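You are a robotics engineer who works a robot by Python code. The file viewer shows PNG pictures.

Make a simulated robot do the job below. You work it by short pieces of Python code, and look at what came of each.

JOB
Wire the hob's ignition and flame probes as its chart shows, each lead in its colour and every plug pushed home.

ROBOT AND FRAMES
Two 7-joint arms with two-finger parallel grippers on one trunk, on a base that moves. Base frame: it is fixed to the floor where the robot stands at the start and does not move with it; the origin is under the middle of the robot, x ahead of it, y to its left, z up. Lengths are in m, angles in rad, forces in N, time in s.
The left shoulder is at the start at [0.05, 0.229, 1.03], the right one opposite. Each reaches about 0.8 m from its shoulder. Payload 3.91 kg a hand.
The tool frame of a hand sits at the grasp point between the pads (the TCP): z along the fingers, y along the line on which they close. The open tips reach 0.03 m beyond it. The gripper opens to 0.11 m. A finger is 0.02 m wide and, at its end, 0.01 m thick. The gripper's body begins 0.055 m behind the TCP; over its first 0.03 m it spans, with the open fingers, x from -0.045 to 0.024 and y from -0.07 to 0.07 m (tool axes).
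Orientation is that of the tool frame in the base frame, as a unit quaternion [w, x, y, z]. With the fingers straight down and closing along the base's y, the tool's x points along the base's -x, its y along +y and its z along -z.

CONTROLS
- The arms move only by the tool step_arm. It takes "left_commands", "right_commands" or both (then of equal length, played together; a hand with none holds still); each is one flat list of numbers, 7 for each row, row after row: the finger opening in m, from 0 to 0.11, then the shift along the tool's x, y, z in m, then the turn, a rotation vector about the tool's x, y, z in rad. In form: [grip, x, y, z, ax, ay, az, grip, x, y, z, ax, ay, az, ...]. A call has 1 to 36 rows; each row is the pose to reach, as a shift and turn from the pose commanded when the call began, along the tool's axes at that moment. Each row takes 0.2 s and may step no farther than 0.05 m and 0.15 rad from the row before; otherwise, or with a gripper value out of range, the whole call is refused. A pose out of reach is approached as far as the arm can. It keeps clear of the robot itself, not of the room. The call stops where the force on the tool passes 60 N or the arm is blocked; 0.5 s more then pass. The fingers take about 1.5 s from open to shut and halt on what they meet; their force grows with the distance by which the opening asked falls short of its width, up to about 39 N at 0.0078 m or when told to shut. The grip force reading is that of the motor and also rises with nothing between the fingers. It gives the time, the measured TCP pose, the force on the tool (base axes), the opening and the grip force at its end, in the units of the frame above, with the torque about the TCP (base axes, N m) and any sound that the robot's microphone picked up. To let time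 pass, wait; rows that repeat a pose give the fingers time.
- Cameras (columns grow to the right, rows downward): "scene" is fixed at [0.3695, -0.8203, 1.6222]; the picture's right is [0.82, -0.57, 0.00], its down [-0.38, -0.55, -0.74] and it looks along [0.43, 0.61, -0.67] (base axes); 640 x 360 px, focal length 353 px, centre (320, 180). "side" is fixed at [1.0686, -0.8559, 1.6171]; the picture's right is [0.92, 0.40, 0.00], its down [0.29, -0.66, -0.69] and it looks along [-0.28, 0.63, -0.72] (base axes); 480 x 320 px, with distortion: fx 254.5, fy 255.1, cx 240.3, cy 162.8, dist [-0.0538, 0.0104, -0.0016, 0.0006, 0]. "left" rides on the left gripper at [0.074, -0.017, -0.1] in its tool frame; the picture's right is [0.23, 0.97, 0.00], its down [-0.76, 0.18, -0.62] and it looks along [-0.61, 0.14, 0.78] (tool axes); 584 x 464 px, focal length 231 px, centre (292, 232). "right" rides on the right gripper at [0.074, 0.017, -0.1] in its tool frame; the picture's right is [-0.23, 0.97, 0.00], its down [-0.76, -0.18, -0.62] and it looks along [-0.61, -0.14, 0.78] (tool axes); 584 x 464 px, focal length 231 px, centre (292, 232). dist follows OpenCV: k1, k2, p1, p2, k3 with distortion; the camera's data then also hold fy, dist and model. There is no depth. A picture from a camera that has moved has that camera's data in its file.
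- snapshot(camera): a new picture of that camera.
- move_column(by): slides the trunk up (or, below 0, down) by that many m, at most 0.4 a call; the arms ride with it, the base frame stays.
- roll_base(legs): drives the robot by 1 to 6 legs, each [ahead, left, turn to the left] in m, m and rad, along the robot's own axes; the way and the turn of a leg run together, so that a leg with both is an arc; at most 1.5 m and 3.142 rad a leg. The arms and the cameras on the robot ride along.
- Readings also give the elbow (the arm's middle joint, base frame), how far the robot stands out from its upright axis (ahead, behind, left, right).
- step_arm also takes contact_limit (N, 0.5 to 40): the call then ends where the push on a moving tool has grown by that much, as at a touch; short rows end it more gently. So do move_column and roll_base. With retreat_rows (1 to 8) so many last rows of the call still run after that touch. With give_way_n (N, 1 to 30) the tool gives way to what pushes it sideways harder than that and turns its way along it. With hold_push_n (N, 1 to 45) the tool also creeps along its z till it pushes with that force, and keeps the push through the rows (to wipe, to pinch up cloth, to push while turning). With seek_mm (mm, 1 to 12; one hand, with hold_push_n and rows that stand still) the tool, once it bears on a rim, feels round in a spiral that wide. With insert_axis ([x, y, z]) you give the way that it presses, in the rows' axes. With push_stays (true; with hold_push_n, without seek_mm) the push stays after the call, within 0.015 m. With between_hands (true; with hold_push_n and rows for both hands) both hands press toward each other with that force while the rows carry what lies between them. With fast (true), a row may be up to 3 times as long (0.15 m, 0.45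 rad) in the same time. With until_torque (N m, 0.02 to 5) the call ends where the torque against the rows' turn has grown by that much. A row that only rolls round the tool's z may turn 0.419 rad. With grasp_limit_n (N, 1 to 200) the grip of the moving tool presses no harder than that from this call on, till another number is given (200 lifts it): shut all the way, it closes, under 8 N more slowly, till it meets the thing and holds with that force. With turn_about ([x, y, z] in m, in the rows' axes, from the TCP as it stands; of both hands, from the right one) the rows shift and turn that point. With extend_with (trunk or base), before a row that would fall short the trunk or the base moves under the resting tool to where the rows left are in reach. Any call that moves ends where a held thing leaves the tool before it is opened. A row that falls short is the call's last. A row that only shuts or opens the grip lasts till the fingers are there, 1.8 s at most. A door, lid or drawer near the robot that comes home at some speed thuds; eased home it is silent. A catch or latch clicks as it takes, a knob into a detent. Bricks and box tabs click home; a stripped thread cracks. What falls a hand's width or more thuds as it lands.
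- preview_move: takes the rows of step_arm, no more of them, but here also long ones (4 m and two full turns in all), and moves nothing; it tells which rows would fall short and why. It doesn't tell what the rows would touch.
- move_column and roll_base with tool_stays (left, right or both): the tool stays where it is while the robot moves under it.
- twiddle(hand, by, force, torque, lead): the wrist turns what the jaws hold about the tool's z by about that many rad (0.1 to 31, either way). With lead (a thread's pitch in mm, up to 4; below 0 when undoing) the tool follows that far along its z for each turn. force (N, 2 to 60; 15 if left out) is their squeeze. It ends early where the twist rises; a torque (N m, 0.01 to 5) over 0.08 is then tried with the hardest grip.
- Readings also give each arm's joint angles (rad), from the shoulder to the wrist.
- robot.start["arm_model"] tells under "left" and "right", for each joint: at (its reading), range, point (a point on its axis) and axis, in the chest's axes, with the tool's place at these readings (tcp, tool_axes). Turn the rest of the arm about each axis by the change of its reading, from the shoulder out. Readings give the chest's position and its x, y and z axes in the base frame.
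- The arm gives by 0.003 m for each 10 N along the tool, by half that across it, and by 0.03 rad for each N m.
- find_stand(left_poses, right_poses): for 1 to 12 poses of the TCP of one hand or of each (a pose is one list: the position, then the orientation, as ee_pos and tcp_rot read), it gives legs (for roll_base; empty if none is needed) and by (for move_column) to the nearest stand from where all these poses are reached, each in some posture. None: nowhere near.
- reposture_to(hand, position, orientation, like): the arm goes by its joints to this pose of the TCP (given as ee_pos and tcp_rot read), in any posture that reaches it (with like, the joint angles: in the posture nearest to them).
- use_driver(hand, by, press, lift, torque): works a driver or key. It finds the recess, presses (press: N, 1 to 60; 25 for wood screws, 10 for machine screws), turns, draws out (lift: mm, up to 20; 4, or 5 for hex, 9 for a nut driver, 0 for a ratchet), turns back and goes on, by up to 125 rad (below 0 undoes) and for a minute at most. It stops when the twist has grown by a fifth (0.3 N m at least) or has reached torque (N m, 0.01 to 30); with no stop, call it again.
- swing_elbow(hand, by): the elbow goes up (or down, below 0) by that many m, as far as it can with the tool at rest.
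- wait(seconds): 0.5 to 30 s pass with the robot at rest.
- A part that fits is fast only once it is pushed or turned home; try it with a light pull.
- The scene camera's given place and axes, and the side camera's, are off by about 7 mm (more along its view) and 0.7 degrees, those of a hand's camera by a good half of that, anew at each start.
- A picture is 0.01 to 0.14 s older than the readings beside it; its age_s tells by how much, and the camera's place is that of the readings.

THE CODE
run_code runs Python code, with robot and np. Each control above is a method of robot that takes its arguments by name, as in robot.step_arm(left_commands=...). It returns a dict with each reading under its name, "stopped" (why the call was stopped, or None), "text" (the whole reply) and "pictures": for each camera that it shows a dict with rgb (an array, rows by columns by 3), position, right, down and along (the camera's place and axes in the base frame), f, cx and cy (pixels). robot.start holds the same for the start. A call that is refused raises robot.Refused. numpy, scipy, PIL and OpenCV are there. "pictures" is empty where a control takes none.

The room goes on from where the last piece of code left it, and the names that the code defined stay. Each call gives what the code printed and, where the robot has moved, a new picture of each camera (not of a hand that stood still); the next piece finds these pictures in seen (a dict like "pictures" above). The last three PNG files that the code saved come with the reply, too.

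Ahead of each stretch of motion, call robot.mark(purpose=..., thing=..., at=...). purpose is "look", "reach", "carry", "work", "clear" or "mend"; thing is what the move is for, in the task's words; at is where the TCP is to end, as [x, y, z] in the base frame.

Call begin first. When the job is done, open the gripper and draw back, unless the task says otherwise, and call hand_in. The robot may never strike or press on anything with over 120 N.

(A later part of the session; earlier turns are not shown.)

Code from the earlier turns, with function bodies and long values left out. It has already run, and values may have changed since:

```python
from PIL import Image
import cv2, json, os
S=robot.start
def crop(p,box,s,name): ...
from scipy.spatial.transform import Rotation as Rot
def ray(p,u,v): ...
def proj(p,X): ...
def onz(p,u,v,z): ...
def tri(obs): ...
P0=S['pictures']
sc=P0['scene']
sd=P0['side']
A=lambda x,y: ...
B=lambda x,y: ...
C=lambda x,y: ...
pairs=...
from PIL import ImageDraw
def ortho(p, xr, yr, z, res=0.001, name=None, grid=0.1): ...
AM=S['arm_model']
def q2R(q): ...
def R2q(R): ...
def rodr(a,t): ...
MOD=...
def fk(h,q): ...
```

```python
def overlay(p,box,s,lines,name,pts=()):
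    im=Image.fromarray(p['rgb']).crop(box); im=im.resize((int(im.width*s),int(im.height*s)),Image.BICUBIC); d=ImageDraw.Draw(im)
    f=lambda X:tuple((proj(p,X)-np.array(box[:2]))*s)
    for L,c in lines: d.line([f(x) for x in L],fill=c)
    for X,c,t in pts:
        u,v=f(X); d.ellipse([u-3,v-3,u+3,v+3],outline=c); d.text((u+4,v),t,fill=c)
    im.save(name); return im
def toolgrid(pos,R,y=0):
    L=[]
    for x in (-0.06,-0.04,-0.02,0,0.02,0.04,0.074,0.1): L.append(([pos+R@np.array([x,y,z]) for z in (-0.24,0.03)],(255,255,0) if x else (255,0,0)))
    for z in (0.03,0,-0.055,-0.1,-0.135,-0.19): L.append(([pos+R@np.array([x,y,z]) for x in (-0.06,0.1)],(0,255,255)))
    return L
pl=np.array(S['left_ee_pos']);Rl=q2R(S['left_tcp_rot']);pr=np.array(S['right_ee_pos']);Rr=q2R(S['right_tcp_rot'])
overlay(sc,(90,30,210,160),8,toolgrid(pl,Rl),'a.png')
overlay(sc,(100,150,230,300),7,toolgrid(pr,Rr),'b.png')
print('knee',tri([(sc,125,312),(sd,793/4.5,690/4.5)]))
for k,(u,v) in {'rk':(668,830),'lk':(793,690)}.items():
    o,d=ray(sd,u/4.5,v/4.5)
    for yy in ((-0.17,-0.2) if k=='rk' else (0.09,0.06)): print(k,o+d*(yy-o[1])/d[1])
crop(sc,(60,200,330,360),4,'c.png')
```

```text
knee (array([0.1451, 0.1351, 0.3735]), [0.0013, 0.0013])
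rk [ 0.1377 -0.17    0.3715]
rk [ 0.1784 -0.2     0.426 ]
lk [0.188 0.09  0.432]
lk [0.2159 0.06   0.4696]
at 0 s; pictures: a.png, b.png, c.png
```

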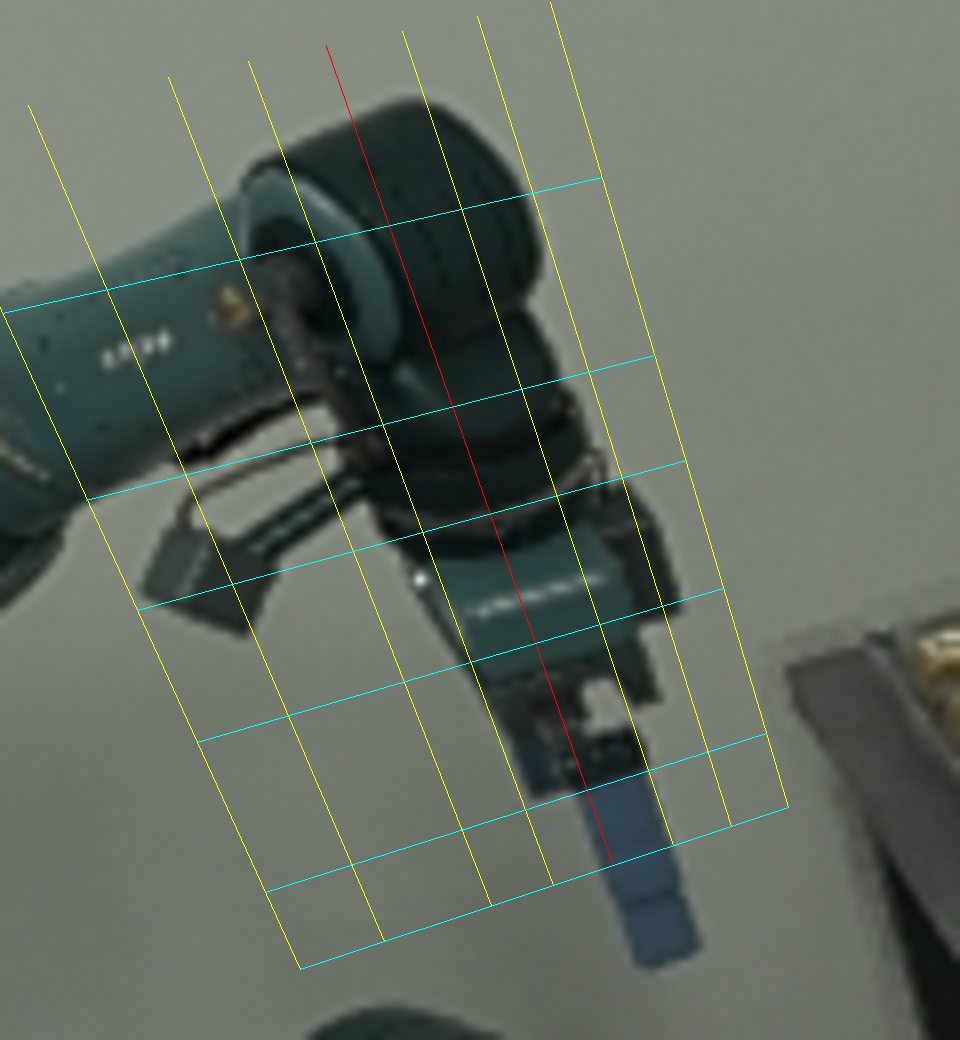

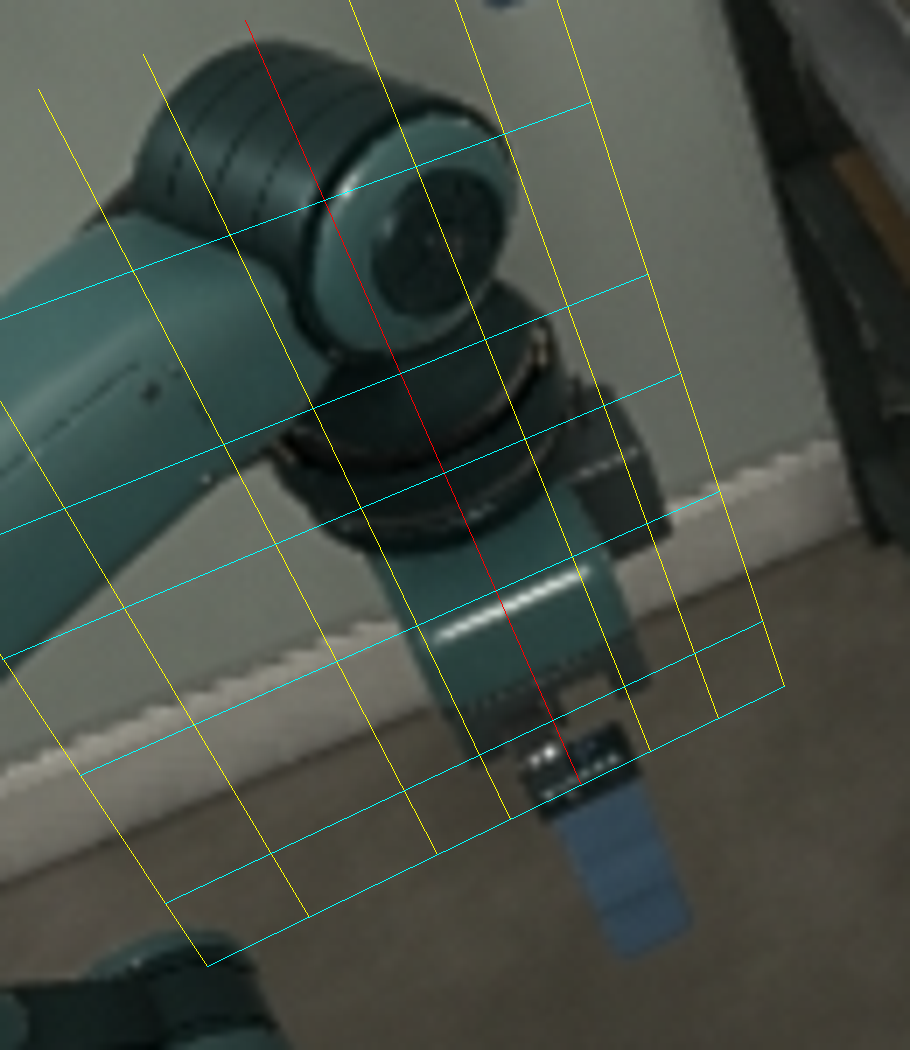

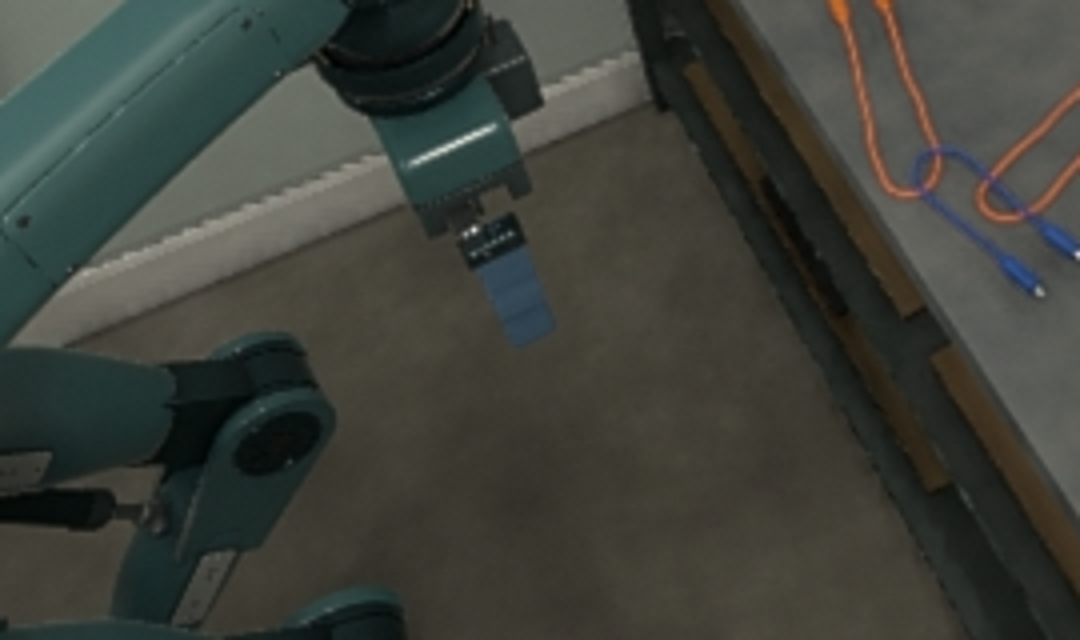

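```python
from scipy.interpolate import PchipInterpolator, CubicSpline
from scipy.optimize import least_squares
D=np.radians
def Rap(az,pitch,roll=0):
    a,p=D(az),D(pitch)
    z=np.array([np.cos(p),0,-np.sin(p)]);x=np.array([np.sin(p),0,np.cos(p)]);y=np.cross(z,x)
    return rodr(np.array([0,0,1.]),a)@rodr(np.array([1.,0,0]),D(roll))@np.stack([x,y,z],1)
def rv(R): return Rot.from_matrix(R).as_rotvec()
def ik_all(h,pos,R,chest,hd,n=16):
    """analytic-ish sweep over the elbow swivel, q6>0 branch preferred"""
    Rc=rodr(np.array([0,0,1.]),D(hd)); p=Rc.T@(np.array(pos)-chest); Rt=Rc.T@R
    m=MOD[h]; sg=1 if h=='left' else -1
    sh=np.array([0.05,0.229*sg,0]); w=p-0.19*Rt[:,2]
    u=w-sh; L=np.linalg.norm(u); u/=L
    if L>0.607: return L,[]
    dn=np.array([0,0,-1.]);dn-=u*(dn@u);dn/=np.linalg.norm(dn); out=np.cross(u,dn)*sg
    a=(0.3107**2-0.3007**2+L*L)/(2*L); r=np.sqrt(max(0.3107**2-a*a,0))
    res=[]
    for sw in (20,45,70,95):
        e=sh+a*u+r*(np.cos(D(sw))*dn+np.sin(D(sw))*out)
        def f(q):
            P,Rq,pts,_=fk(h,q); return np.r_[P-p,0.2*rv(Rt.T@Rq),0.3*(pts[3]-e)]
        best=None
        for q7 in (0,2.3,-2.3):
            lo=m['rng'][:,0].copy(); hi=m['rng'][:,1].copy(); lo[5]=0
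            s=least_squares(f,[0.6,0.7,-0.5,1.2,-1.5,1.0,q7],bounds=(lo,hi),max_nfev=40)
            if best is None or s.cost<best.cost: best=s
        res.append((sw,round(float(np.sqrt(2*best.cost)),4),np.round(best.x,2),np.round(chest+Rc@e,2)))
    return L,res
TH=35
def show(h,pos,az,pitch,chest,hd):
    L,res=ik_all(h,pos,Rap(az,pitch),np.array(chest),hd); print(h,pos,az,pitch,'L=%.3f'%L)
    for r in res: print('   ',*r)
ch=[0.42,0.22,1.2]
show('left',[1.045,0.535,0.85],160,125,ch,5)
show('right',[1.0,0.445,0.85],-100,125,ch,5)
show('left',[0.735,0.53,0.85],150,125,ch,5)
show('right',[0.75,0.3,0.85],-100,125,ch,5)
show('left',[0.85,0.1,0.795],0,35,[0.3,0.05,1.2],0)
show('right',[0.85,0.06,0.795],0,35,[0.3,0.05,1.2],0)
show('left',[0.9,-0.35,0.795],88,35,[0.38,-0.7,1.2],40)
show('right',[0.94,-0.35,0.795],88,35,[0.38,-0.7,1.2],40)
```

```text
left [1.045, 0.535, 0.85] 160 125 L=0.543
    20 0.0 [ 0.67  0.27 -0.18  1.09 -2.56  1.17  2.7 ] [0.64 0.55 0.98]
    45 0.0 [ 0.76  0.47 -0.59  1.09 -2.28  1.02  2.9 ] [0.64 0.6  1.01]
    70 0.0036 [ 0.93  0.61 -1.01  1.07 -2.01  0.85  3.  ] [0.65 0.64 1.06]
    95 0.0081 [ 1.26  0.68 -1.69  1.13 -1.77  0.57 -3.  ] [0.67 0.65 1.11]
right [1.0, 0.445, 0.85] -100 125 L=0.629
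left [0.735, 0.53, 0.85] 150 125 L=0.303
    20 0.0 [-0.32  0.17  0.35  2.24 -2.44  1.52  2.44] [0.37 0.51 0.91]
    45 0.0 [-0.42  0.55  0.18  2.24 -2.31  1.24  2.73] [0.35 0.61 0.95]
    70 0.0013 [-0.48  0.92  0.02  2.23 -2.26  0.95  3.  ] [0.36 0.69 1.03]
    95 0.0 [-0.34  1.31 -0.31  2.24 -2.36  0.64 -2.89] [0.41 0.75 1.11]
right [0.75, 0.3, 0.85] -100 125 L=0.367
    20 0.0 [ 0.22  0.2  -0.81  1.99 -2.6   1.41  2.78] [ 0.57 -0.04  0.9 ]
    45 0.0072 [ 0.47  0.37 -1.07  1.98 -2.44  1.23  3.  ] [ 0.65 -0.09  0.95]
    70 0.0 [ 0.92  0.47 -1.57  1.99 -2.37  0.94 -2.88] [ 0.73 -0.11  1.03]
    95 0.0 [ 1.31  0.4  -1.98  1.99 -2.39  0.68 -2.51] [ 0.78 -0.08  1.12]
left [0.85, 0.1, 0.795] 0 35 L=0.488
    20 0.0745 [ 1.02  0.29 -1.66  1.37 -2.86  1.09  1.52] [0.46 0.29 0.91]
    45 0.0578 [ 1.1   0.27 -1.81  1.38 -2.86  1.09  1.67] [0.52 0.34 0.94]
    70 0.0402 [ 1.19  0.24 -1.98  1.4  -2.86  1.09  1.84] [0.57 0.36 1.  ]
    95 0.0223 [ 1.29  0.18 -2.17  1.41 -2.86  1.08  2.04] [0.62 0.35 1.06]
right [0.85, 0.06, 0.795] 0 35 L=0.513
    20 0.0646 [ 1.12  0.04 -1.92  1.19 -2.86  1.14  1.8 ] [ 0.48 -0.15  0.92]
    45 0.0485 [ 1.14  0.06 -1.95  1.23 -2.86  1.13  1.83] [ 0.54 -0.19  0.95]
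    70 0.0307 [ 1.18  0.05 -2.03  1.25 -2.86  1.12  1.91] [ 0.59 -0.2   1.  ]
    95 0.0122 [ 1.24  0.03 -2.14  1.27 -2.86  1.11  2.03] [ 0.63 -0.19  1.06]
left [0.9, -0.35, 0.795] 88 35 L=0.690
right [0.94, -0.35, 0.795] 88 35 L=0.581
    20 0.0 [ 0.69  0.1  -0.36  0.76 -2.    0.75 -1.1 ] [ 0.74 -0.73  0.97]
    45 0.0 [ 0.77  0.23 -0.78  0.76 -1.65  0.59 -1.03] [ 0.77 -0.74  0.99]
    70 0.0 [ 0.91  0.32 -1.23  0.76 -1.21  0.43 -1.08] [ 0.8  -0.75  1.02]
    95 0.0 [ 1.08  0.33 -1.69  0.76 -0.52  0.3  -1.38] [ 0.82 -0.74  1.06]
at 0 s; pictures: none, as the robot has not moved
```

```python
ST={'r':S}
LOG=[]
def upd(r,quiet=False):
    if 'left_ee_pos' in r or 'right_ee_pos' in r:
        n=dict(ST['r']); n.update({k:v for k,v in r.items()}); ST['r']=n
    LOG.append({k:v for k,v in r.items() if k!='pictures'})
    if r.get('stopped'): print('STOPPED:',r['stopped'])
    return r
def pose(h): r=ST['r']; return np.array(r[h+'_ee_pos']),q2R(r[h+'_tcp_rot'])
GR={'left':0.11,'right':0.11}       # commanded opening
AP={'left':np.array([-180.,90,0]),'right':np.array([180.,90,0])}   # unwrapped az,pitch,roll
def cur_ap(h):
    p,R=pose(h)
    s=least_squares(lambda a:rv(R.T@Rap(*a)),AP[h]); return s.x
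def status():
    r=ST['r']
    for h in ('left','right'):
        print(h,np.array(r[h+'_ee_pos']),'ap',np.round(cur_ap(h),1),'w',r[h+'_gripper_width'],'gf',r[h+'_grip_force'],'F',r[h+'_contact_force'],'q',np.round(r[h+'_joint angles'],2),'elb',np.round(r[h+'_elbow'],3))
    print('t',r['time'],'base',r['robot x, y, heading'],'chest',r['chest position'],'out',r['stands out'])
def build(paths,vmax=0.04,wmax=0.13,nmin=2,ease=True):
    """paths: {hand:[(pos,(az,pitch[,roll]),grip),...]}, same number of waypoints per hand; smooth path through them"""
    hs=list(paths); K=len(paths[hs[0]]); W={}
    for h in hs:
        p,R=pose(h); a=cur_ap(h); w=[np.r_[p,a,GR[h]]]
        for pos,ap,g in paths[h]:
            ap=w[-1][3:6] if ap is None else (list(ap)+[0])[:3]
            w.append(np.r_[w[-1][:3] if pos is None else pos,ap,w[-1][6] if g is None else g])
        W[h]=np.array(w)
    seg=[max(1e-3,max(max(np.linalg.norm(W[h][i+1,:3]-W[h][i,:3])/vmax,D(np.linalg.norm(W[h][i+1,3:6]-W[h][i,3:6]))/wmax) for h in hs)) for i in range(K)]
    t=np.r_[0,np.cumsum(seg)]; F={h:PchipInterpolator(t,W[h]) for h in hs}
    tt=np.linspace(0,t[-1],400); V={h:F[h](tt) for h in hs}
    cost=np.full(399,1e-6)
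    for h in hs:
        Rs=Rot.from_matrix(np.array([Rap(*v[3:6]) for v in V[h]]))
        cost=np.maximum(cost,np.maximum(np.linalg.norm(np.diff(V[h][:,:3],axis=0),axis=1)/vmax,(Rs[:-1].inv()*Rs[1:]).magnitude()/wmax))
    s=np.r_[0,np.cumsum(cost)]
    n=max(nmin,int(np.ceil(s[-1]+(2 if ease else 0))))
    wts=np.ones(n)
    if ease and n>=4: wts[[0,-1]]=0.33; wts[[1,-2]]=0.7
    u=np.cumsum(wts)/wts.sum()*s[-1]; tk=np.interp(u,s,tt)
    return {h:F[h](tk) for h in hs}
def torows(h,V):
    p,R=pose(h); rows=[]; prev=np.zeros(3)
    for v in V:
        r=rv(R.T@Rap(*v[3:6])); n=np.linalg.norm(r)
        if n>1e-6:
            alt=r*(1-2*np.pi/n)
            if np.linalg.norm(alt-prev)<np.linalg.norm(r-prev): r=alt
        prev=r; rows+= [float(np.clip(v[6],0,0.11))]+list(map(float,R.T@(v[:3]-p)))+list(map(float,r))
    return rows
def prev(paths,**kw):
    T=build(paths,**kw); n=len(next(iter(T.values())))
    idx=np.unique(np.round(np.linspace(0,n-1,min(n,36))).astype(int))
    r=robot.preview_move(**{h+'_commands':torows(h,T[h][idx]) for h in T}); print(n,'rows:',r['text']); return r
def go(paths,vmax=0.04,wmax=0.13,nmin=2,ease=True,**kw):
    T=build(paths,vmax,wmax,nmin,ease); n=len(next(iter(T.values())))
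    k=int(np.ceil(n/36)); r=None
    for part in np.array_split(np.arange(n),k):
        r=upd(robot.step_arm(**{h+'_commands':torows(h,T[h][part]) for h in T},**kw))
        for h in T: GR[h]=float(np.clip(T[h][part[-1],6],0,0.11)); AP[h]=T[h][part[-1],3:6].copy()
        if r.get('stopped'): break
    for h in T:
        p,R=pose(h); e=p-T[h][-1,:3]; er=np.linalg.norm(rv(R.T@Rap(*T[h][-1,3:6])))
        if np.linalg.norm(e)>0.003 or er>0.02: print('  off target',h,e,round(er,3))
    return r
r=prev({'left':[([0.50,0.17,1.03],(0,35),0.06)],'right':[([0.50,-0.12,1.03],(0,35),0.06)]})
print(r.keys())
r=robot.find_stand(right_poses=[[1.0,0.445,0.85]+R2q(Rap(-100,125))],left_poses=[[1.045,0.535,0.85]+R2q(Rap(160,125))]); print(r['text'])
```

```text
28 rows: every row is in reach
dict_keys(['stopped', 'text', 'every row is in reach', 'pictures'])
legs: None
by: None
at 0 s; pictures: scene, side
```

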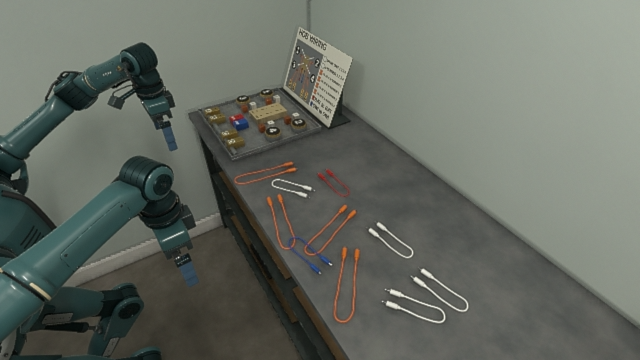

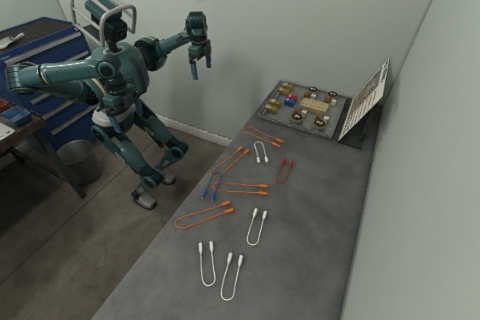

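```python
for kw in [dict(right_poses=[[1.0,0.445,0.85]+R2q(Rap(-100,125))]),dict(right_poses=[[1.0,0.445,0.85]+R2q(Rap(-130,125))]),dict(left_poses=[[1.045,0.535,0.85]+R2q(Rap(160,125))]),
           dict(right_poses=[[0.98,0.42,1.0]+R2q(Rap(0,15))]),
           dict(right_poses=[[0.94,-0.35,0.795]+R2q(Rap(88,35))]),dict(left_poses=[[0.9,-0.35,0.795]+R2q(Rap(88,35))]),
           dict(right_poses=[[0.82,-0.07,0.795]+R2q(Rap(-60,35))]),dict(left_poses=[[0.85,-0.05,0.795]+R2q(Rap(-60,35))])]:
    print(list(kw),robot.find_stand(**kw)['text'].replace('\n',' '))
```

```text
['right_poses'] legs: [[0.3, 0.225, 0.0], [0.0, 0.0, 1.047]] by: 0.0
['right_poses'] legs: [[0.3, 0.225, 0.0], [0.0, 0.0, 1.047]] by: 0.0
['left_poses'] legs: [[0.3, 0.3, 0.0], [0.0, 0.0, -0.524]] by: 0.0
['right_poses'] legs: [[0.3, 0.3, 0.0], [0.0, 0.0, 0.524]] by: 0.0
['right_poses'] legs: [[0.3, -0.225, 0.0], [0.0, 0.0, 0.524]] by: -0.1
['left_poses'] legs: [[0.3, -0.525, 0.0], [0.0, 0.0, -0.524]] by: 0.0
['right_poses'] legs: [[0.3, 0.075, 0.0]] by: 0.0
['left_poses'] legs: [[0.3, 0.0, 0.0]] by: 0.0
at 0 s; pictures: scene, side
```

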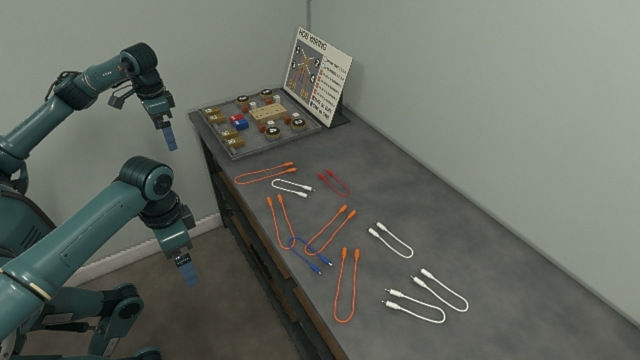

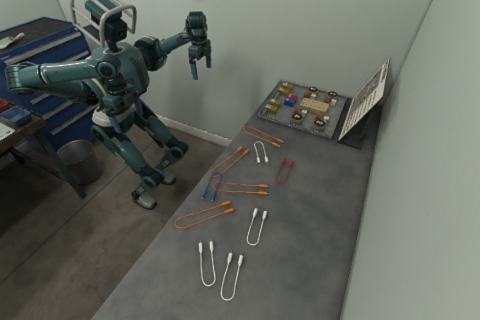

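```python
robot.mark(purpose='look',thing="the hob's chart and sockets",at=[0.93,0.27,1.02])
r=upd(robot.move_column(by=0.10))
pth={'left':[([0.49,0.25,1.02],(0,14),0.06)],'right':[([0.52,0.03,1.02],(12,12),0.06)]}
pth={'left':[([0.47,0.2,1.14],(-90,60),0.085),([0.49,0.26,1.02],(0,14),0.06)],'right':[([0.48,-0.22,1.12],(96,60),0.085),([0.52,0.03,1.02],(12,12),0.06)]}
r=prev(pth)
if 'every row is in reach' in r['text']:
    r=go(pth)
status()
```

```text
29 rows: left hand would fall short: row 28, 29 (row 28: joint 5 at its end (1 is at the shoulder); short by 0.004 m and 0.052 rad; another posture of the arm reaches the last pose; with extend_with the robot looks for a place from which the rows are in reach)
right hand would fall short: row 26, 27, 28, 29 (row 26: joint 1, 2 at its end (1 is at the shoulder); short by 0.017 m and 0.087 rad; another posture of the arm reaches the last pose; with extend_with the robot looks for a place from which the rows are in reach)
left [0.4778 0.0548 1.2032] ap [-179.9   90.     0. ] w 0.1099 gf 0.0 F [-0.5, -0.1, 0.2] q [ 2.    0.22 -1.35  1.15 -1.28  2.02 -2.09] elb [0.326 0.274 1.256]
right [ 0.3817 -0.3307  1.1672] ap [179.9  89.9   0. ] w 0.1099 gf 0.1 F [-0.3, -0.3, -0.4] q [-0.24  2.26  0.56  1.78 -0.87  1.65 -2.63] elb [ 0.114 -0.465  1.323]
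t 1.8 base [-0.0057, -0.0005, -0.001] chest [0.0009, 0.0002, 1.1273] out [0.524, 0.295, 0.347, 0.537]
at 2 s; pictures: scene, right, left, side
```

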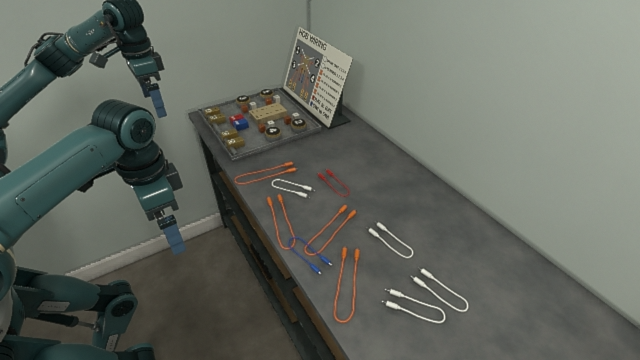

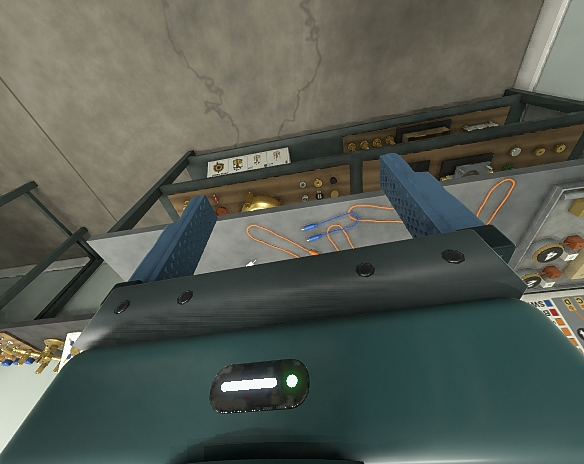

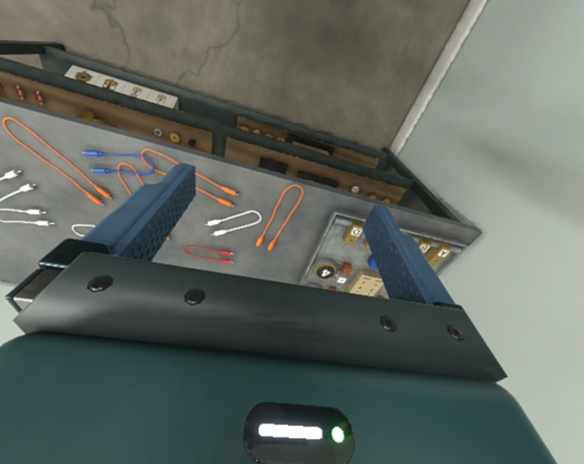

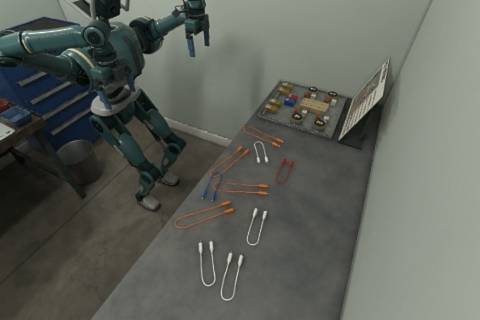

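```python
print('knee',tri([(sc,122,306),(sd,167,149)]))
crop(seen['side'],(80,60,240,220),6,'a.png'); crop(seen['scene'],(0,240,200,360),5,'b.png')
show('left',[0.50,0.25,1.04],0,30,[0,0,1.128],0)
show('right',[0.53,0.03,1.04],15,22,[0,0,1.128],0)
show('right',[0.53,0.03,1.07],15,22,[0,0,1.128],0)
```

```text
knee (array([0.1675, 0.046 , 0.5121]), [0.0079, 0.0079])
left [0.5, 0.25, 1.04] 0 30 L=0.286
    20 0.004 [ 0.48  0.37 -0.09  2.3  -2.86  1.67  0.31] [0.2  0.33 0.88]
    45 0.0 [ 0.58  0.73 -0.33  2.3  -2.72  1.55  0.68] [0.19 0.43 0.94]
    70 0.0 [ 0.91  1.07 -0.79  2.3  -2.59  1.36  1.03] [0.19 0.49 1.04]
    95 0.0 [ 1.81  1.18 -1.81  2.3  -2.54  1.13  1.39] [0.18 0.51 1.16]
right [0.53, 0.03, 1.04] 15 22 L=0.377
    20 0.0507 [ 0.95  0.19 -0.87  1.93 -2.86  1.45  0.76] [ 0.25 -0.19  0.89]
    45 0.0289 [ 1.11  0.27 -1.09  1.93 -2.86  1.45  1.  ] [ 0.3  -0.26  0.95]
    70 0.0075 [ 1.3   0.33 -1.33  1.94 -2.86  1.41  1.25] [ 0.34 -0.31  1.04]
    95 0.0 [ 1.62  0.34 -1.67  1.94 -2.76  1.32  1.58] [ 0.35 -0.31  1.14]
right [0.53, 0.03, 1.07] 15 22 L=0.376
    20 0.046 [ 1.    0.16 -0.85  1.93 -2.86  1.52  0.75] [ 0.26 -0.18  0.91]
    45 0.0227 [ 1.14  0.23 -1.03  1.93 -2.86  1.5   0.96] [ 0.31 -0.25  0.96]
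    70 0.0 [ 1.3   0.3  -1.25  1.95 -2.86  1.46  1.19] [ 0.34 -0.3   1.05]
    95 0.0 [ 1.67  0.35 -1.63  1.95 -2.68  1.33  1.53] [ 0.35 -0.32  1.16]
at 2 s; pictures: a.png, b.png
```

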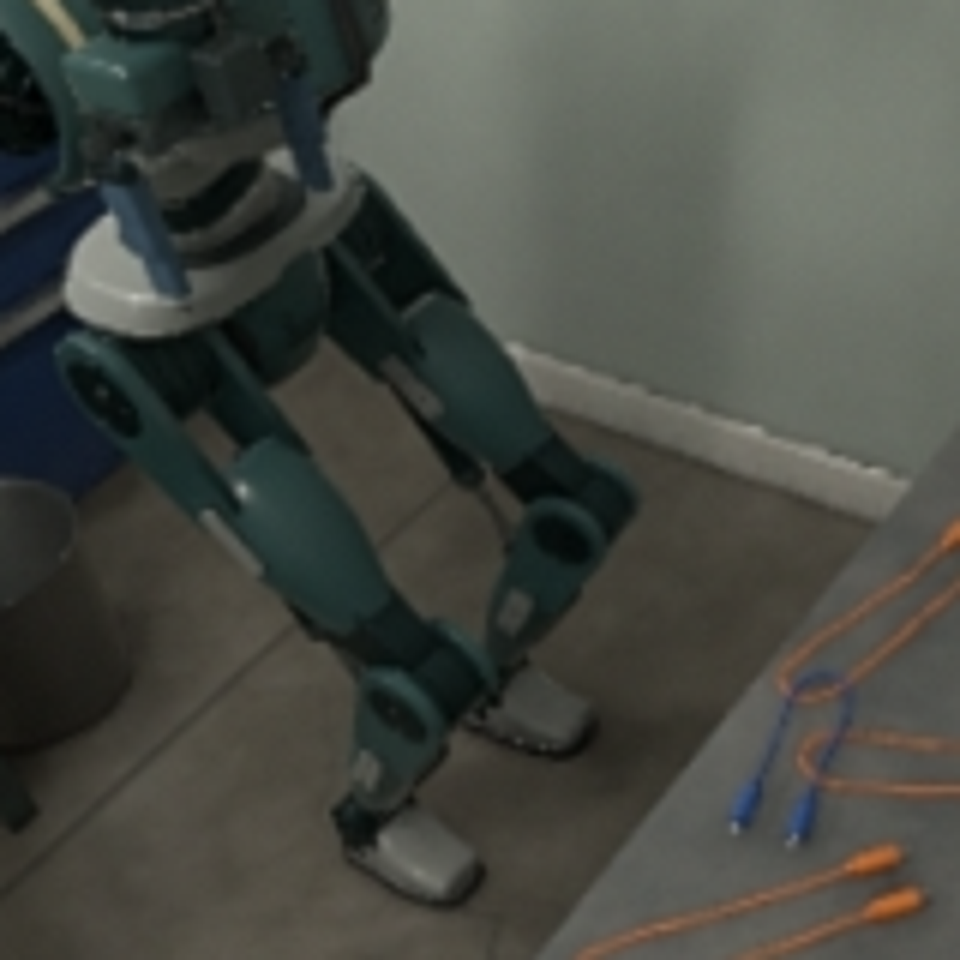

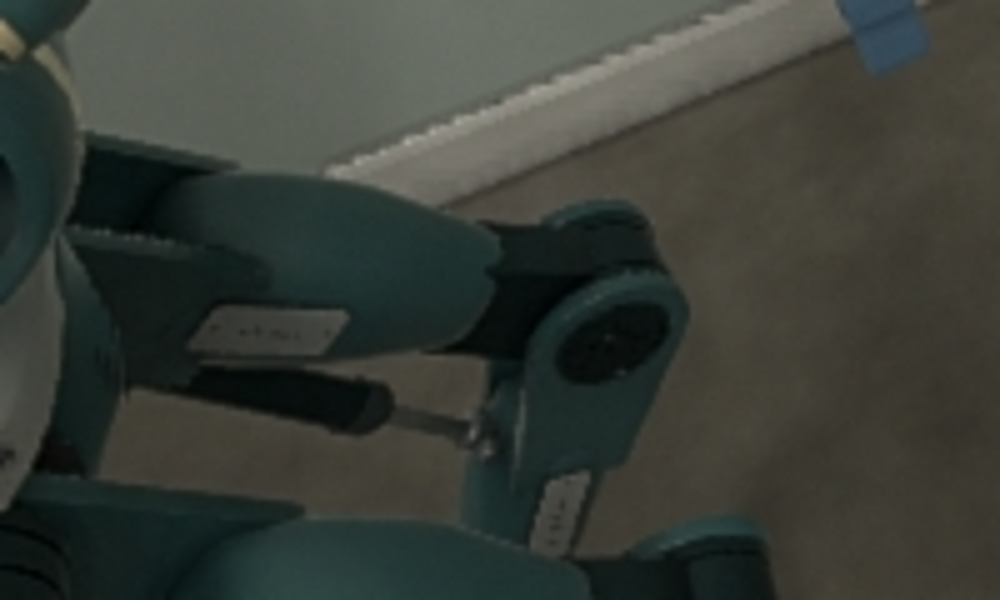

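```python
def ik_sw(h,pos,R,chest,hd,sw,br=-1):
    Rc=rodr(np.array([0,0,1.]),D(hd)); p=Rc.T@(np.array(pos)-chest); Rt=Rc.T@R
    m=MOD[h]; sg=1 if h=='left' else -1
    sh=np.array([0.05,0.229*sg,0]); w=p-0.19*Rt[:,2]
    u=w-sh; L=np.linalg.norm(u); u/=L
    if L>0.609: return L,None,None,None
    dn=np.array([0,0,-1.]);dn-=u*(dn@u);dn/=np.linalg.norm(dn); out=np.cross(u,dn)*sg
    a=(0.3107**2-0.3007**2+L*L)/(2*L); r=np.sqrt(max(0.3107**2-a*a,0))
    e=sh+a*u+r*(np.cos(D(sw))*dn+np.sin(D(sw))*out)
    def f(q):
        P,Rq,pts,_=fk(h,q); return np.r_[P-p,0.2*rv(Rt.T@Rq),0.3*(pts[3]-e)]
    best=None
    for q5,q7 in ((0.5,-1),(0.5,2),(-2,0),(2.3,0)):
        lo=m['rng'][:,0].copy(); hi=m['rng'][:,1].copy()
        if br>0: lo[5]=0
        else: hi[5]=0
        s=least_squares(f,[0.6,0.7,-0.5,1.2,q5,br*1.0,q7],bounds=(lo,hi),max_nfev=40)
        if best is None or s.cost<best.cost: best=s
        if best.cost<1e-8: break
    return L,float(np.sqrt(2*best.cost)),best.x,chest+Rc@e
def show(h,pos,az,pitch,chest,hd,br=-1,sws=(25,50,75)):
    for sw in sws:
        L,e,q,el=ik_sw(h,pos,Rap(az,pitch),np.array(chest,float),hd,sw,br)
        if q is None: print(h,pos,az,pitch,'too far',round(L,3)); return
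        print(h,pos,az,pitch,'L=%.3f'%L,'sw',sw,'err %.3f'%e,np.round(q,2),np.round(el,2))
ch=[0,0,1.128]
show('left',[0.53,0.22,1.03],8,30,ch,0)
show('right',[0.53,0.02,1.04],12,18,ch,0)
ch=[0.43,0.22,1.128]
show('left',[1.045,0.535,0.85],160,125,ch,8)
show('right',[1.0,0.445,0.85],-110,125,ch,8)
show('right',[1.0,0.445,0.85],-135,125,ch,8)
show('right',[0.94,-0.35,0.795],95,35,[0.38,-0.55,1.128],10,br=-1)
show('right',[0.94,-0.35,0.795],95,35,[0.38,-0.55,1.128],10,br=1)
show('right',[0.94,-0.35,0.795],95,35,[0.42,-0.75,1.128],60,br=-1)
show('right',[0.94,-0.35,0.795],95,35,[0.42,-0.75,1.128],60,br=1)
```

```text
left [0.53, 0.22, 1.03] 8 30 L=0.319 sw 25 err 0.000 [ 0.58  0.32 -0.31  2.18  0.02 -1.68 -2.64] [0.23 0.32 0.89]
left [0.53, 0.22, 1.03] 8 30 L=0.319 sw 50 err 0.000 [ 0.77  0.66 -0.62  2.18  0.25 -1.63 -2.25] [0.24 0.41 0.96]
left [0.53, 0.22, 1.03] 8 30 L=0.319 sw 75 err 0.000 [ 1.19  0.91 -1.14  2.18  0.44 -1.49 -1.89] [0.24 0.46 1.06]
right [0.53, 0.02, 1.04] 12 18 L=0.371 sw 25 err 0.000 [ 0.67 -0.01 -0.76  1.97 -0.24 -1.41 -2.54] [ 0.25 -0.21  0.89]
right [0.53, 0.02, 1.04] 12 18 L=0.371 sw 50 err 0.000 [ 0.95  0.21 -1.04  1.97 -0.05 -1.46 -2.17] [ 0.3  -0.28  0.96]
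right [0.53, 0.02, 1.04] 12 18 L=0.371 sw 75 err 0.000 [ 1.3   0.34 -1.39  1.97  0.14 -1.45 -1.8 ] [ 0.34 -0.31  1.05]
left [1.045, 0.535, 0.85] 160 125 L=0.523 sw 25 err 0.000 [ 0.76  0.31 -0.3   1.22  0.64 -1.32 -0.32] [0.65 0.57 0.93]
left [1.045, 0.535, 0.85] 160 125 L=0.523 sw 50 err 0.000 [ 0.89  0.52 -0.71  1.22  0.93 -1.14 -0.13] [0.65 0.63 0.97]
left [1.045, 0.535, 0.85] 160 125 L=0.523 sw 75 err 0.000 [ 1.13  0.66 -1.21  1.22  1.21 -0.92  0.01] [0.66 0.66 1.03]
right [1.0, 0.445, 0.85] -110 125 L=0.580 sw 25 err 0.000 [ 0.99 -0.27 -0.68  0.78  0.68 -1.16 -0.44] [0.75 0.13 0.98]
right [1.0, 0.445, 0.85] -110 125 L=0.580 sw 50 err 0.000 [ 1.12 -0.17 -1.06  0.78  1.03 -1.03 -0.32] [0.78 0.11 1.  ]
right [1.0, 0.445, 0.85] -110 125 L=0.580 sw 75 err 0.000 [ 1.27 -0.12 -1.44  0.78  1.39 -0.88 -0.25] [0.79 0.1  1.04]
right [1.0, 0.445, 0.85] -135 125 L=0.565 sw 25 err 0.000 [ 0.92 -0.29 -0.75  0.91  0.35 -1.17  0.15] [0.74 0.14 0.96]
right [1.0, 0.445, 0.85] -135 125 L=0.565 sw 50 err 0.000 [ 1.08 -0.18 -1.1   0.91  0.66 -1.08  0.34] [0.77 0.11 0.99]
right [1.0, 0.445, 0.85] -135 125 L=0.565 sw 75 err 0.000 [ 1.26 -0.13 -1.47  0.91  0.97 -0.93  0.49] [0.79 0.1  1.04]
right [0.94, -0.35, 0.795] 95 35 L=0.595 sw 25 err 0.000 [ 0.91 -0.13 -0.61  0.6   1.33 -1.07  1.8 ] [ 0.71 -0.67  0.95]
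right [0.94, -0.35, 0.795] 95 35 L=0.595 sw 50 err 0.000 [ 1.01 -0.05 -1.02  0.6   1.75 -0.94  1.81] [ 0.73 -0.69  0.97]
right [0.94, -0.35, 0.795] 95 35 L=0.595 sw 75 err 0.000 [ 1.13 -0.   -1.44  0.6   2.21 -0.82  1.74] [ 0.74 -0.7   1.  ]
right [0.94, -0.35, 0.795] 95 35 L=0.595 sw 25 err 0.000 [ 0.91 -0.13 -0.62  0.6  -1.81  1.07 -1.34] [ 0.71 -0.67  0.95]
right [0.94, -0.35, 0.795] 95 35 L=0.595 sw 50 err 0.000 [ 1.01 -0.05 -1.03  0.6  -1.39  0.94 -1.33] [ 0.73 -0.69  0.97]
right [0.94, -0.35, 0.795] 95 35 L=0.595 sw 75 err 0.000 [ 1.13 -0.   -1.44  0.6  -0.93  0.82 -1.4 ] [ 0.74 -0.7   1.  ]
right [0.94, -0.35, 0.795] 95 35 L=0.496 sw 25 err 0.000 [ 0.4   0.37 -0.11  1.38  0.97 -0.96  2.42] [ 0.8  -0.76  0.87]
right [0.94, -0.35, 0.795] 95 35 L=0.496 sw 50 err 0.000 [ 0.49  0.63 -0.5   1.38  1.19 -0.71  2.6 ] [ 0.86 -0.79  0.91]
right [0.94, -0.35, 0.795] 95 35 L=0.496 sw 75 err 0.000 [ 0.74  0.83 -1.01  1.38  1.41 -0.44  2.73] [ 0.91 -0.79  0.97]
right [0.94, -0.35, 0.795] 95 35 L=0.496 sw 25 err 0.000 [ 0.4   0.37 -0.11  1.38 -2.17  0.96 -0.72] [ 0.8  -0.76  0.87]
right [0.94, -0.35, 0.795] 95 35 L=0.496 sw 50 err 0.000 [ 0.49  0.63 -0.5   1.38 -1.95  0.71 -0.54] [ 0.86 -0.79  0.91]
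right [0.94, -0.35, 0.795] 95 35 L=0.496 sw 75 err 0.000 [ 0.74  0.83 -1.01  1.38 -1.73  0.44 -0.41] [ 0.91 -0.79  0.97]
at 2 s; pictures: none, as the robot has not moved
```

```python
def repost(h,pos,az,pitch,sw=45,br=-1):
    r0=ST['r']; L,e,q,el=ik_sw(h,pos,Rap(az,pitch),np.array(r0['chest position']),np.degrees(r0['robot x, y, heading'][2]),sw,br)
    print('like',np.round(q,2),e,el)
    r=upd(robot.reposture_to(hand=h,position=list(map(float,pos)),orientation=list(map(float,R2q(Rap(az,pitch)))),like=list(map(float,q))))
    AP[h]=np.array([az,pitch,0.]); return r
robot.mark(purpose='look',thing="the hob's chart and sockets",at=[0.44,0.24,1.0])
try:
    repost('left',[0.44,0.24,1.0],175,118,sw=35)
    robot.mark(purpose='look',thing="the hob's chart and sockets",at=[0.52,0.02,1.04])
    repost('right',[0.52,0.02,1.04],12,18,sw=50)
except robot.Refused as e: print('refused',e)
status()
```

```text
like [ 0.69  0.68 -0.32  2.24  0.85 -2.01  0.66] 0.01124539323754297 [0.2306 0.3927 0.9335]
like [ 0.94  0.21 -1.05  2.   -0.07 -1.49 -2.16] 2.252098055973493e-05 [ 0.3031 -0.2791  0.9558]
left [0.4396 0.2408 0.999 ] ap [174.9 118.2  -0.1] w 0.1099 gf 0.1 F [0.2, 1.2, 0.7] q [ 1.    1.   -0.76  2.23  1.1  -1.7   0.89] elb [0.207 0.483 1.046]
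right [0.5202 0.0199 1.0402] ap [12.  18.1 -0.2] w 0.1099 gf 0.0 F [0.1, -0.5, 0.4] q [ 1.43  0.36 -1.54  2.    0.2  -1.45 -1.66] elb [ 0.344 -0.319  1.09 ]
t 11.8 base [-0.0057, -0.0005, -0.001] chest [0.0001, 0.0002, 1.1304] out [0.565, 0.295, 0.554, 0.371]
at 12 s; pictures: scene, right, left, side
```

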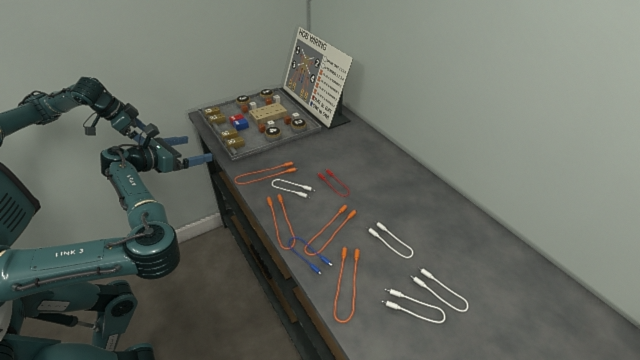

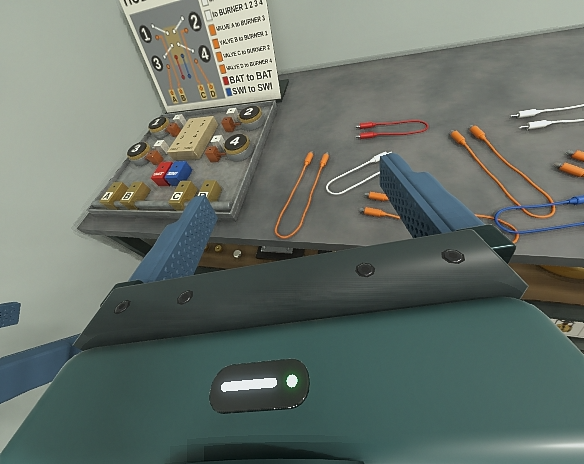

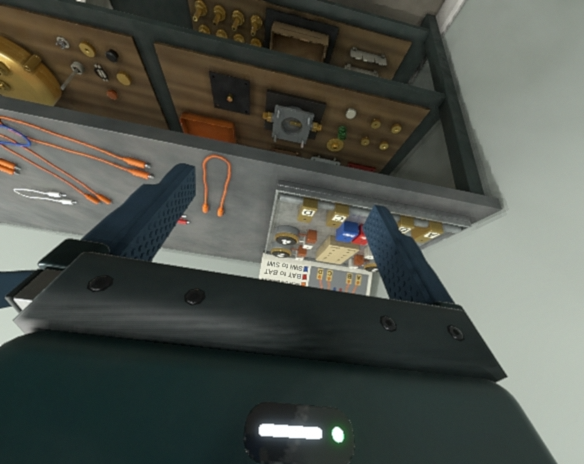

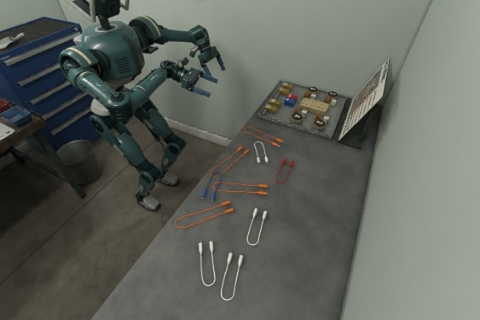

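```python
VIEWS=[]
def keep(tag,cams=('left','right'),src=None):
    out={}
    for c in cams:
        p=robot.snapshot(camera=c); p=p['pictures'][c]
        e=dict(tag=tag,cam=c,p=p)
        if c in('left','right'): e['pos'],e['R']=pose(c); e['w']=ST['r'][c+'_gripper_width']
        VIEWS.append(e); out[c]=e
    return out
v=keep('far',('left','right','scene','side'))
print({k:(x if k!='rgb' else 0) for k,x in v['right']['p'].items()})
crop(v['right']['p'],(70,0,310,240),4.5,'a.png')
crop(v['left']['p'],(250,160,510,310),4,'b.png')
pl=v['left']['p']; pr=v['right']['p']
print('bench left-front corner',onz(pl,503,205,0.77),onz(pr,76,230,0.77))
print('skirting floor',onz(pl,438,15,0.0),onz(P0['left'],395,152,0),onz(P0['left'],487,0,0),onz(P0['right'],528,92,0),onz(P0['right'],565,0,0))
print('bench leg',onz(pl,428,16,0.0),onz(P0['left'],392,155,0))
```

```text
{'position': array([ 0.4535, -0.0123,  1.1412]), 'right': array([ 0.1374, -0.9675, -0.2124]), 'down': array([-0.8471, -0.0036, -0.5315]), 'along': array([ 0.5134,  0.2529, -0.82  ]), 'f': 230.9, 'cx': 292.0, 'cy': 232.0, 'age_s': 0.05, 'rgb': 0}
bench left-front corner [0.6829 0.6764 0.77  ] [0.6896 0.6847 0.77  ]
skirting floor [0.7024 0.672  0.    ] [0.6977 0.658  0.    ] [0.107  0.7085 0.    ] [0.689  0.6573 0.    ] [0.4001 0.6748 0.    ]
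bench leg [0.7101 0.6411 0.    ] [0.7157 0.6505 0.    ]
at 12 s; pictures: a.png, b.png
```

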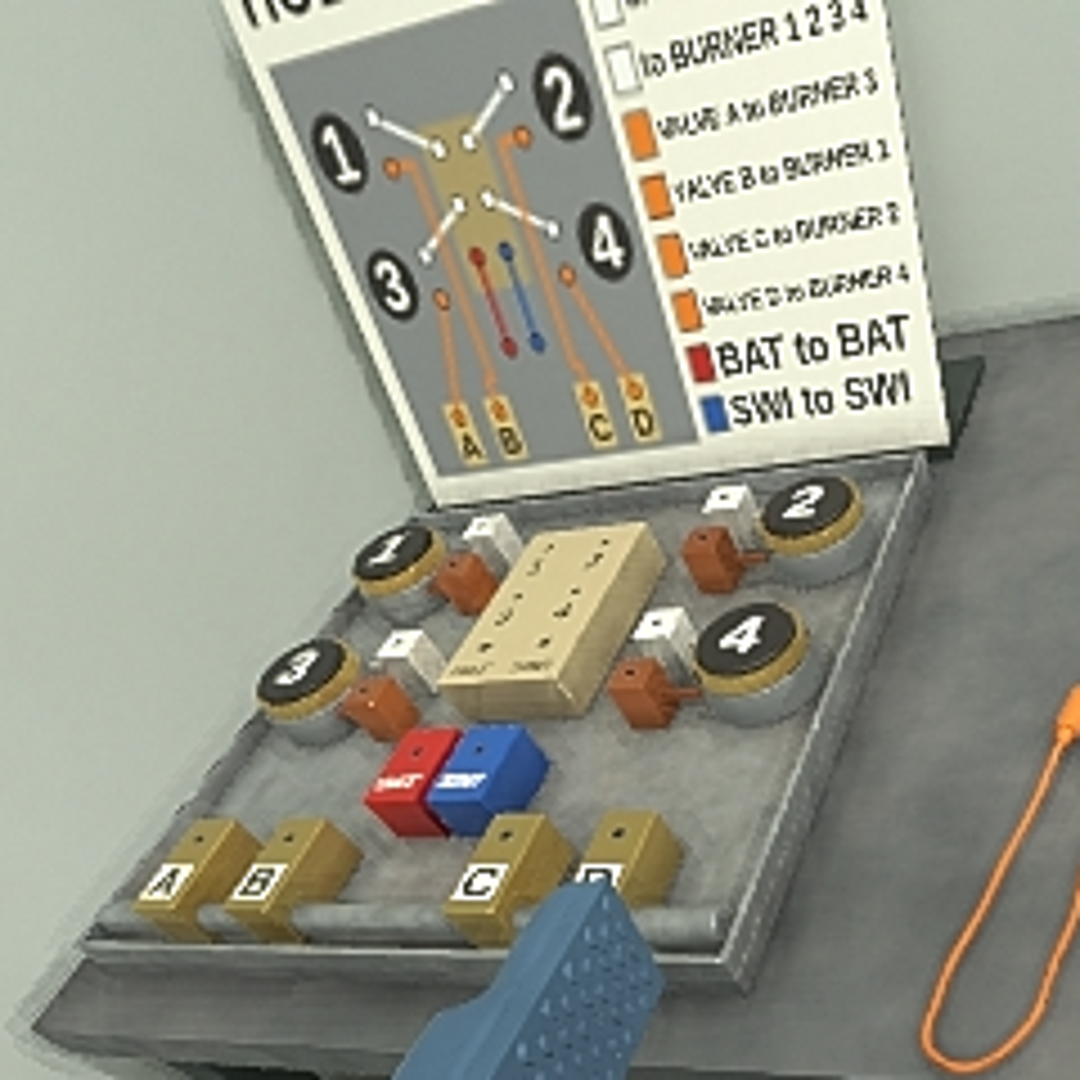

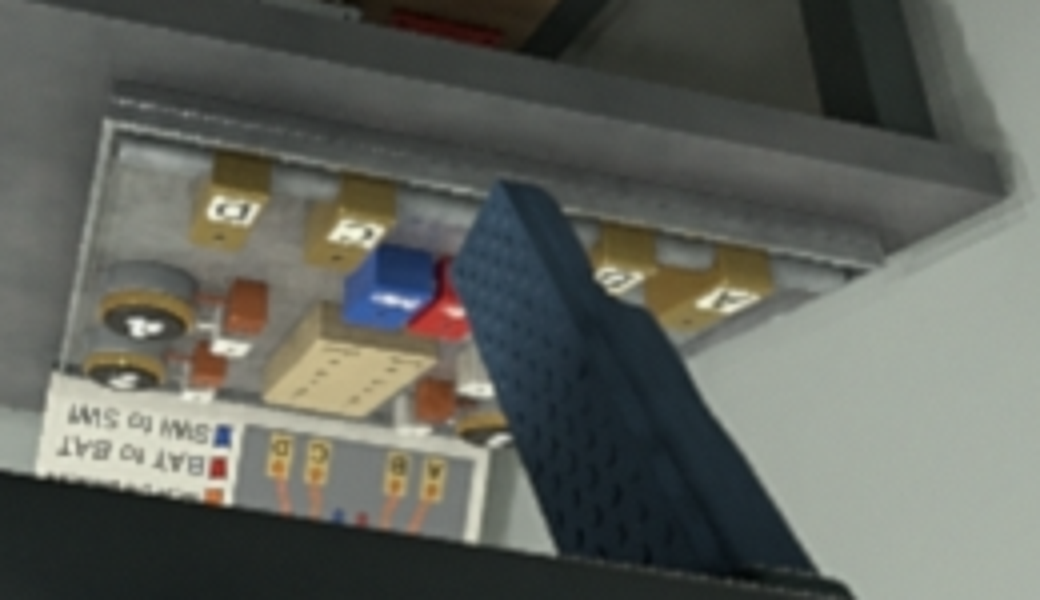

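```python
print('knee',tri([(sc,122,307),(sd,173.7,150)]))
def drive(x,y,hd,via=(),**kw):
    bx,by,bh=ST['r']['robot x, y, heading']; legs=[]
    for (tx,ty,th) in list(via)+[(x,y,hd)]:
        dth=D(th)-bh; d=rodr(np.array([0,0,1.]),-bh)@np.array([tx-bx,ty-by,0])
        if abs(dth)>1e-4:
            M=np.array([[np.sin(dth),-(1-np.cos(dth))],[1-np.cos(dth),np.sin(dth)]])/dth
            l=np.linalg.solve(M,d[:2])
        else: l=d[:2]
        legs.append([float(l[0]),float(l[1]),float(dth)]); bx,by,bh=tx,ty,D(th)
    t0=ST['r']['time']; r=upd(robot.roll_base(legs=legs,**kw))
    print('drove',np.round(legs,3).tolist(),'->',r['robot x, y, heading'],'in',round(r['time']-t0,1),'s')
    for h in AP: AP[h][0]+=0 if kw.get('tool_stays') in (h,'both') else np.degrees(sum(l[2] for l in legs))
    return r
robot.mark(purpose='reach',thing='the first white lead',at=[0.885,0.09,1.04])
r=drive(0.36,0.07,0); print(r['text'])
v=keep('stand0',('left','right','scene','side'))
crop(v['right']['p'],(0,0,300,300),3.6,'a.png')
crop(v['left']['p'],(150,0,584,300),2.6,'b.png')
```

```text
knee (array([0.1508, 0.1155, 0.4287]), [0.0018, 0.0018])
drove [[0.366, 0.071, 0.001]] -> [0.3646, 0.0712, 0.001] in 2.7 s
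time: 14.5
left_ee_pos: [0.8017, 0.3116, 1.0003]
left_tcp_rot: [0.243, 0.042, 0.969, -0.01]
left_contact_force: [1.0, 0.4, 0.2]
left_ft_torque: [0.0, -0.02, -0.01]
left_gripper_width: 0.1099
left_grip_force: 0.0
left_joint angles: [0.995, 1.002, -0.761, 2.234, 1.098, -1.703, 0.892]
left_elbow: [0.568, 0.5553, 1.046]
right_ee_pos: [0.8816, 0.0923, 1.0389]
right_tcp_rot: [-0.062, 0.805, 0.087, 0.584]
right_contact_force: [0.0, 0.5, -0.2]
right_ft_torque: [-0.02, -0.01, -0.01]
right_gripper_width: 0.1099
right_grip_force: 0.1
right_joint angles: [1.431, 0.358, -1.541, 2.002, 0.195, -1.449, -1.653]
right_elbow: [0.7074, -0.2463, 1.0903]
trunk travel left (down, up): [-0.351, 0.152]
robot x, y, heading: [0.3646, 0.0712, 0.001]
stands out: [0.565, 0.295, 0.554, 0.371]
chest position: [0.3623, 0.0706, 1.1295]
chest axes: [[1.0, 0.0016, -0.0003], [-0.0016, 1.0, -0.0001], [0.0003, 0.0001, 1.0]]
at 14 s; pictures: scene, right, left, side, a.png, b.png
```

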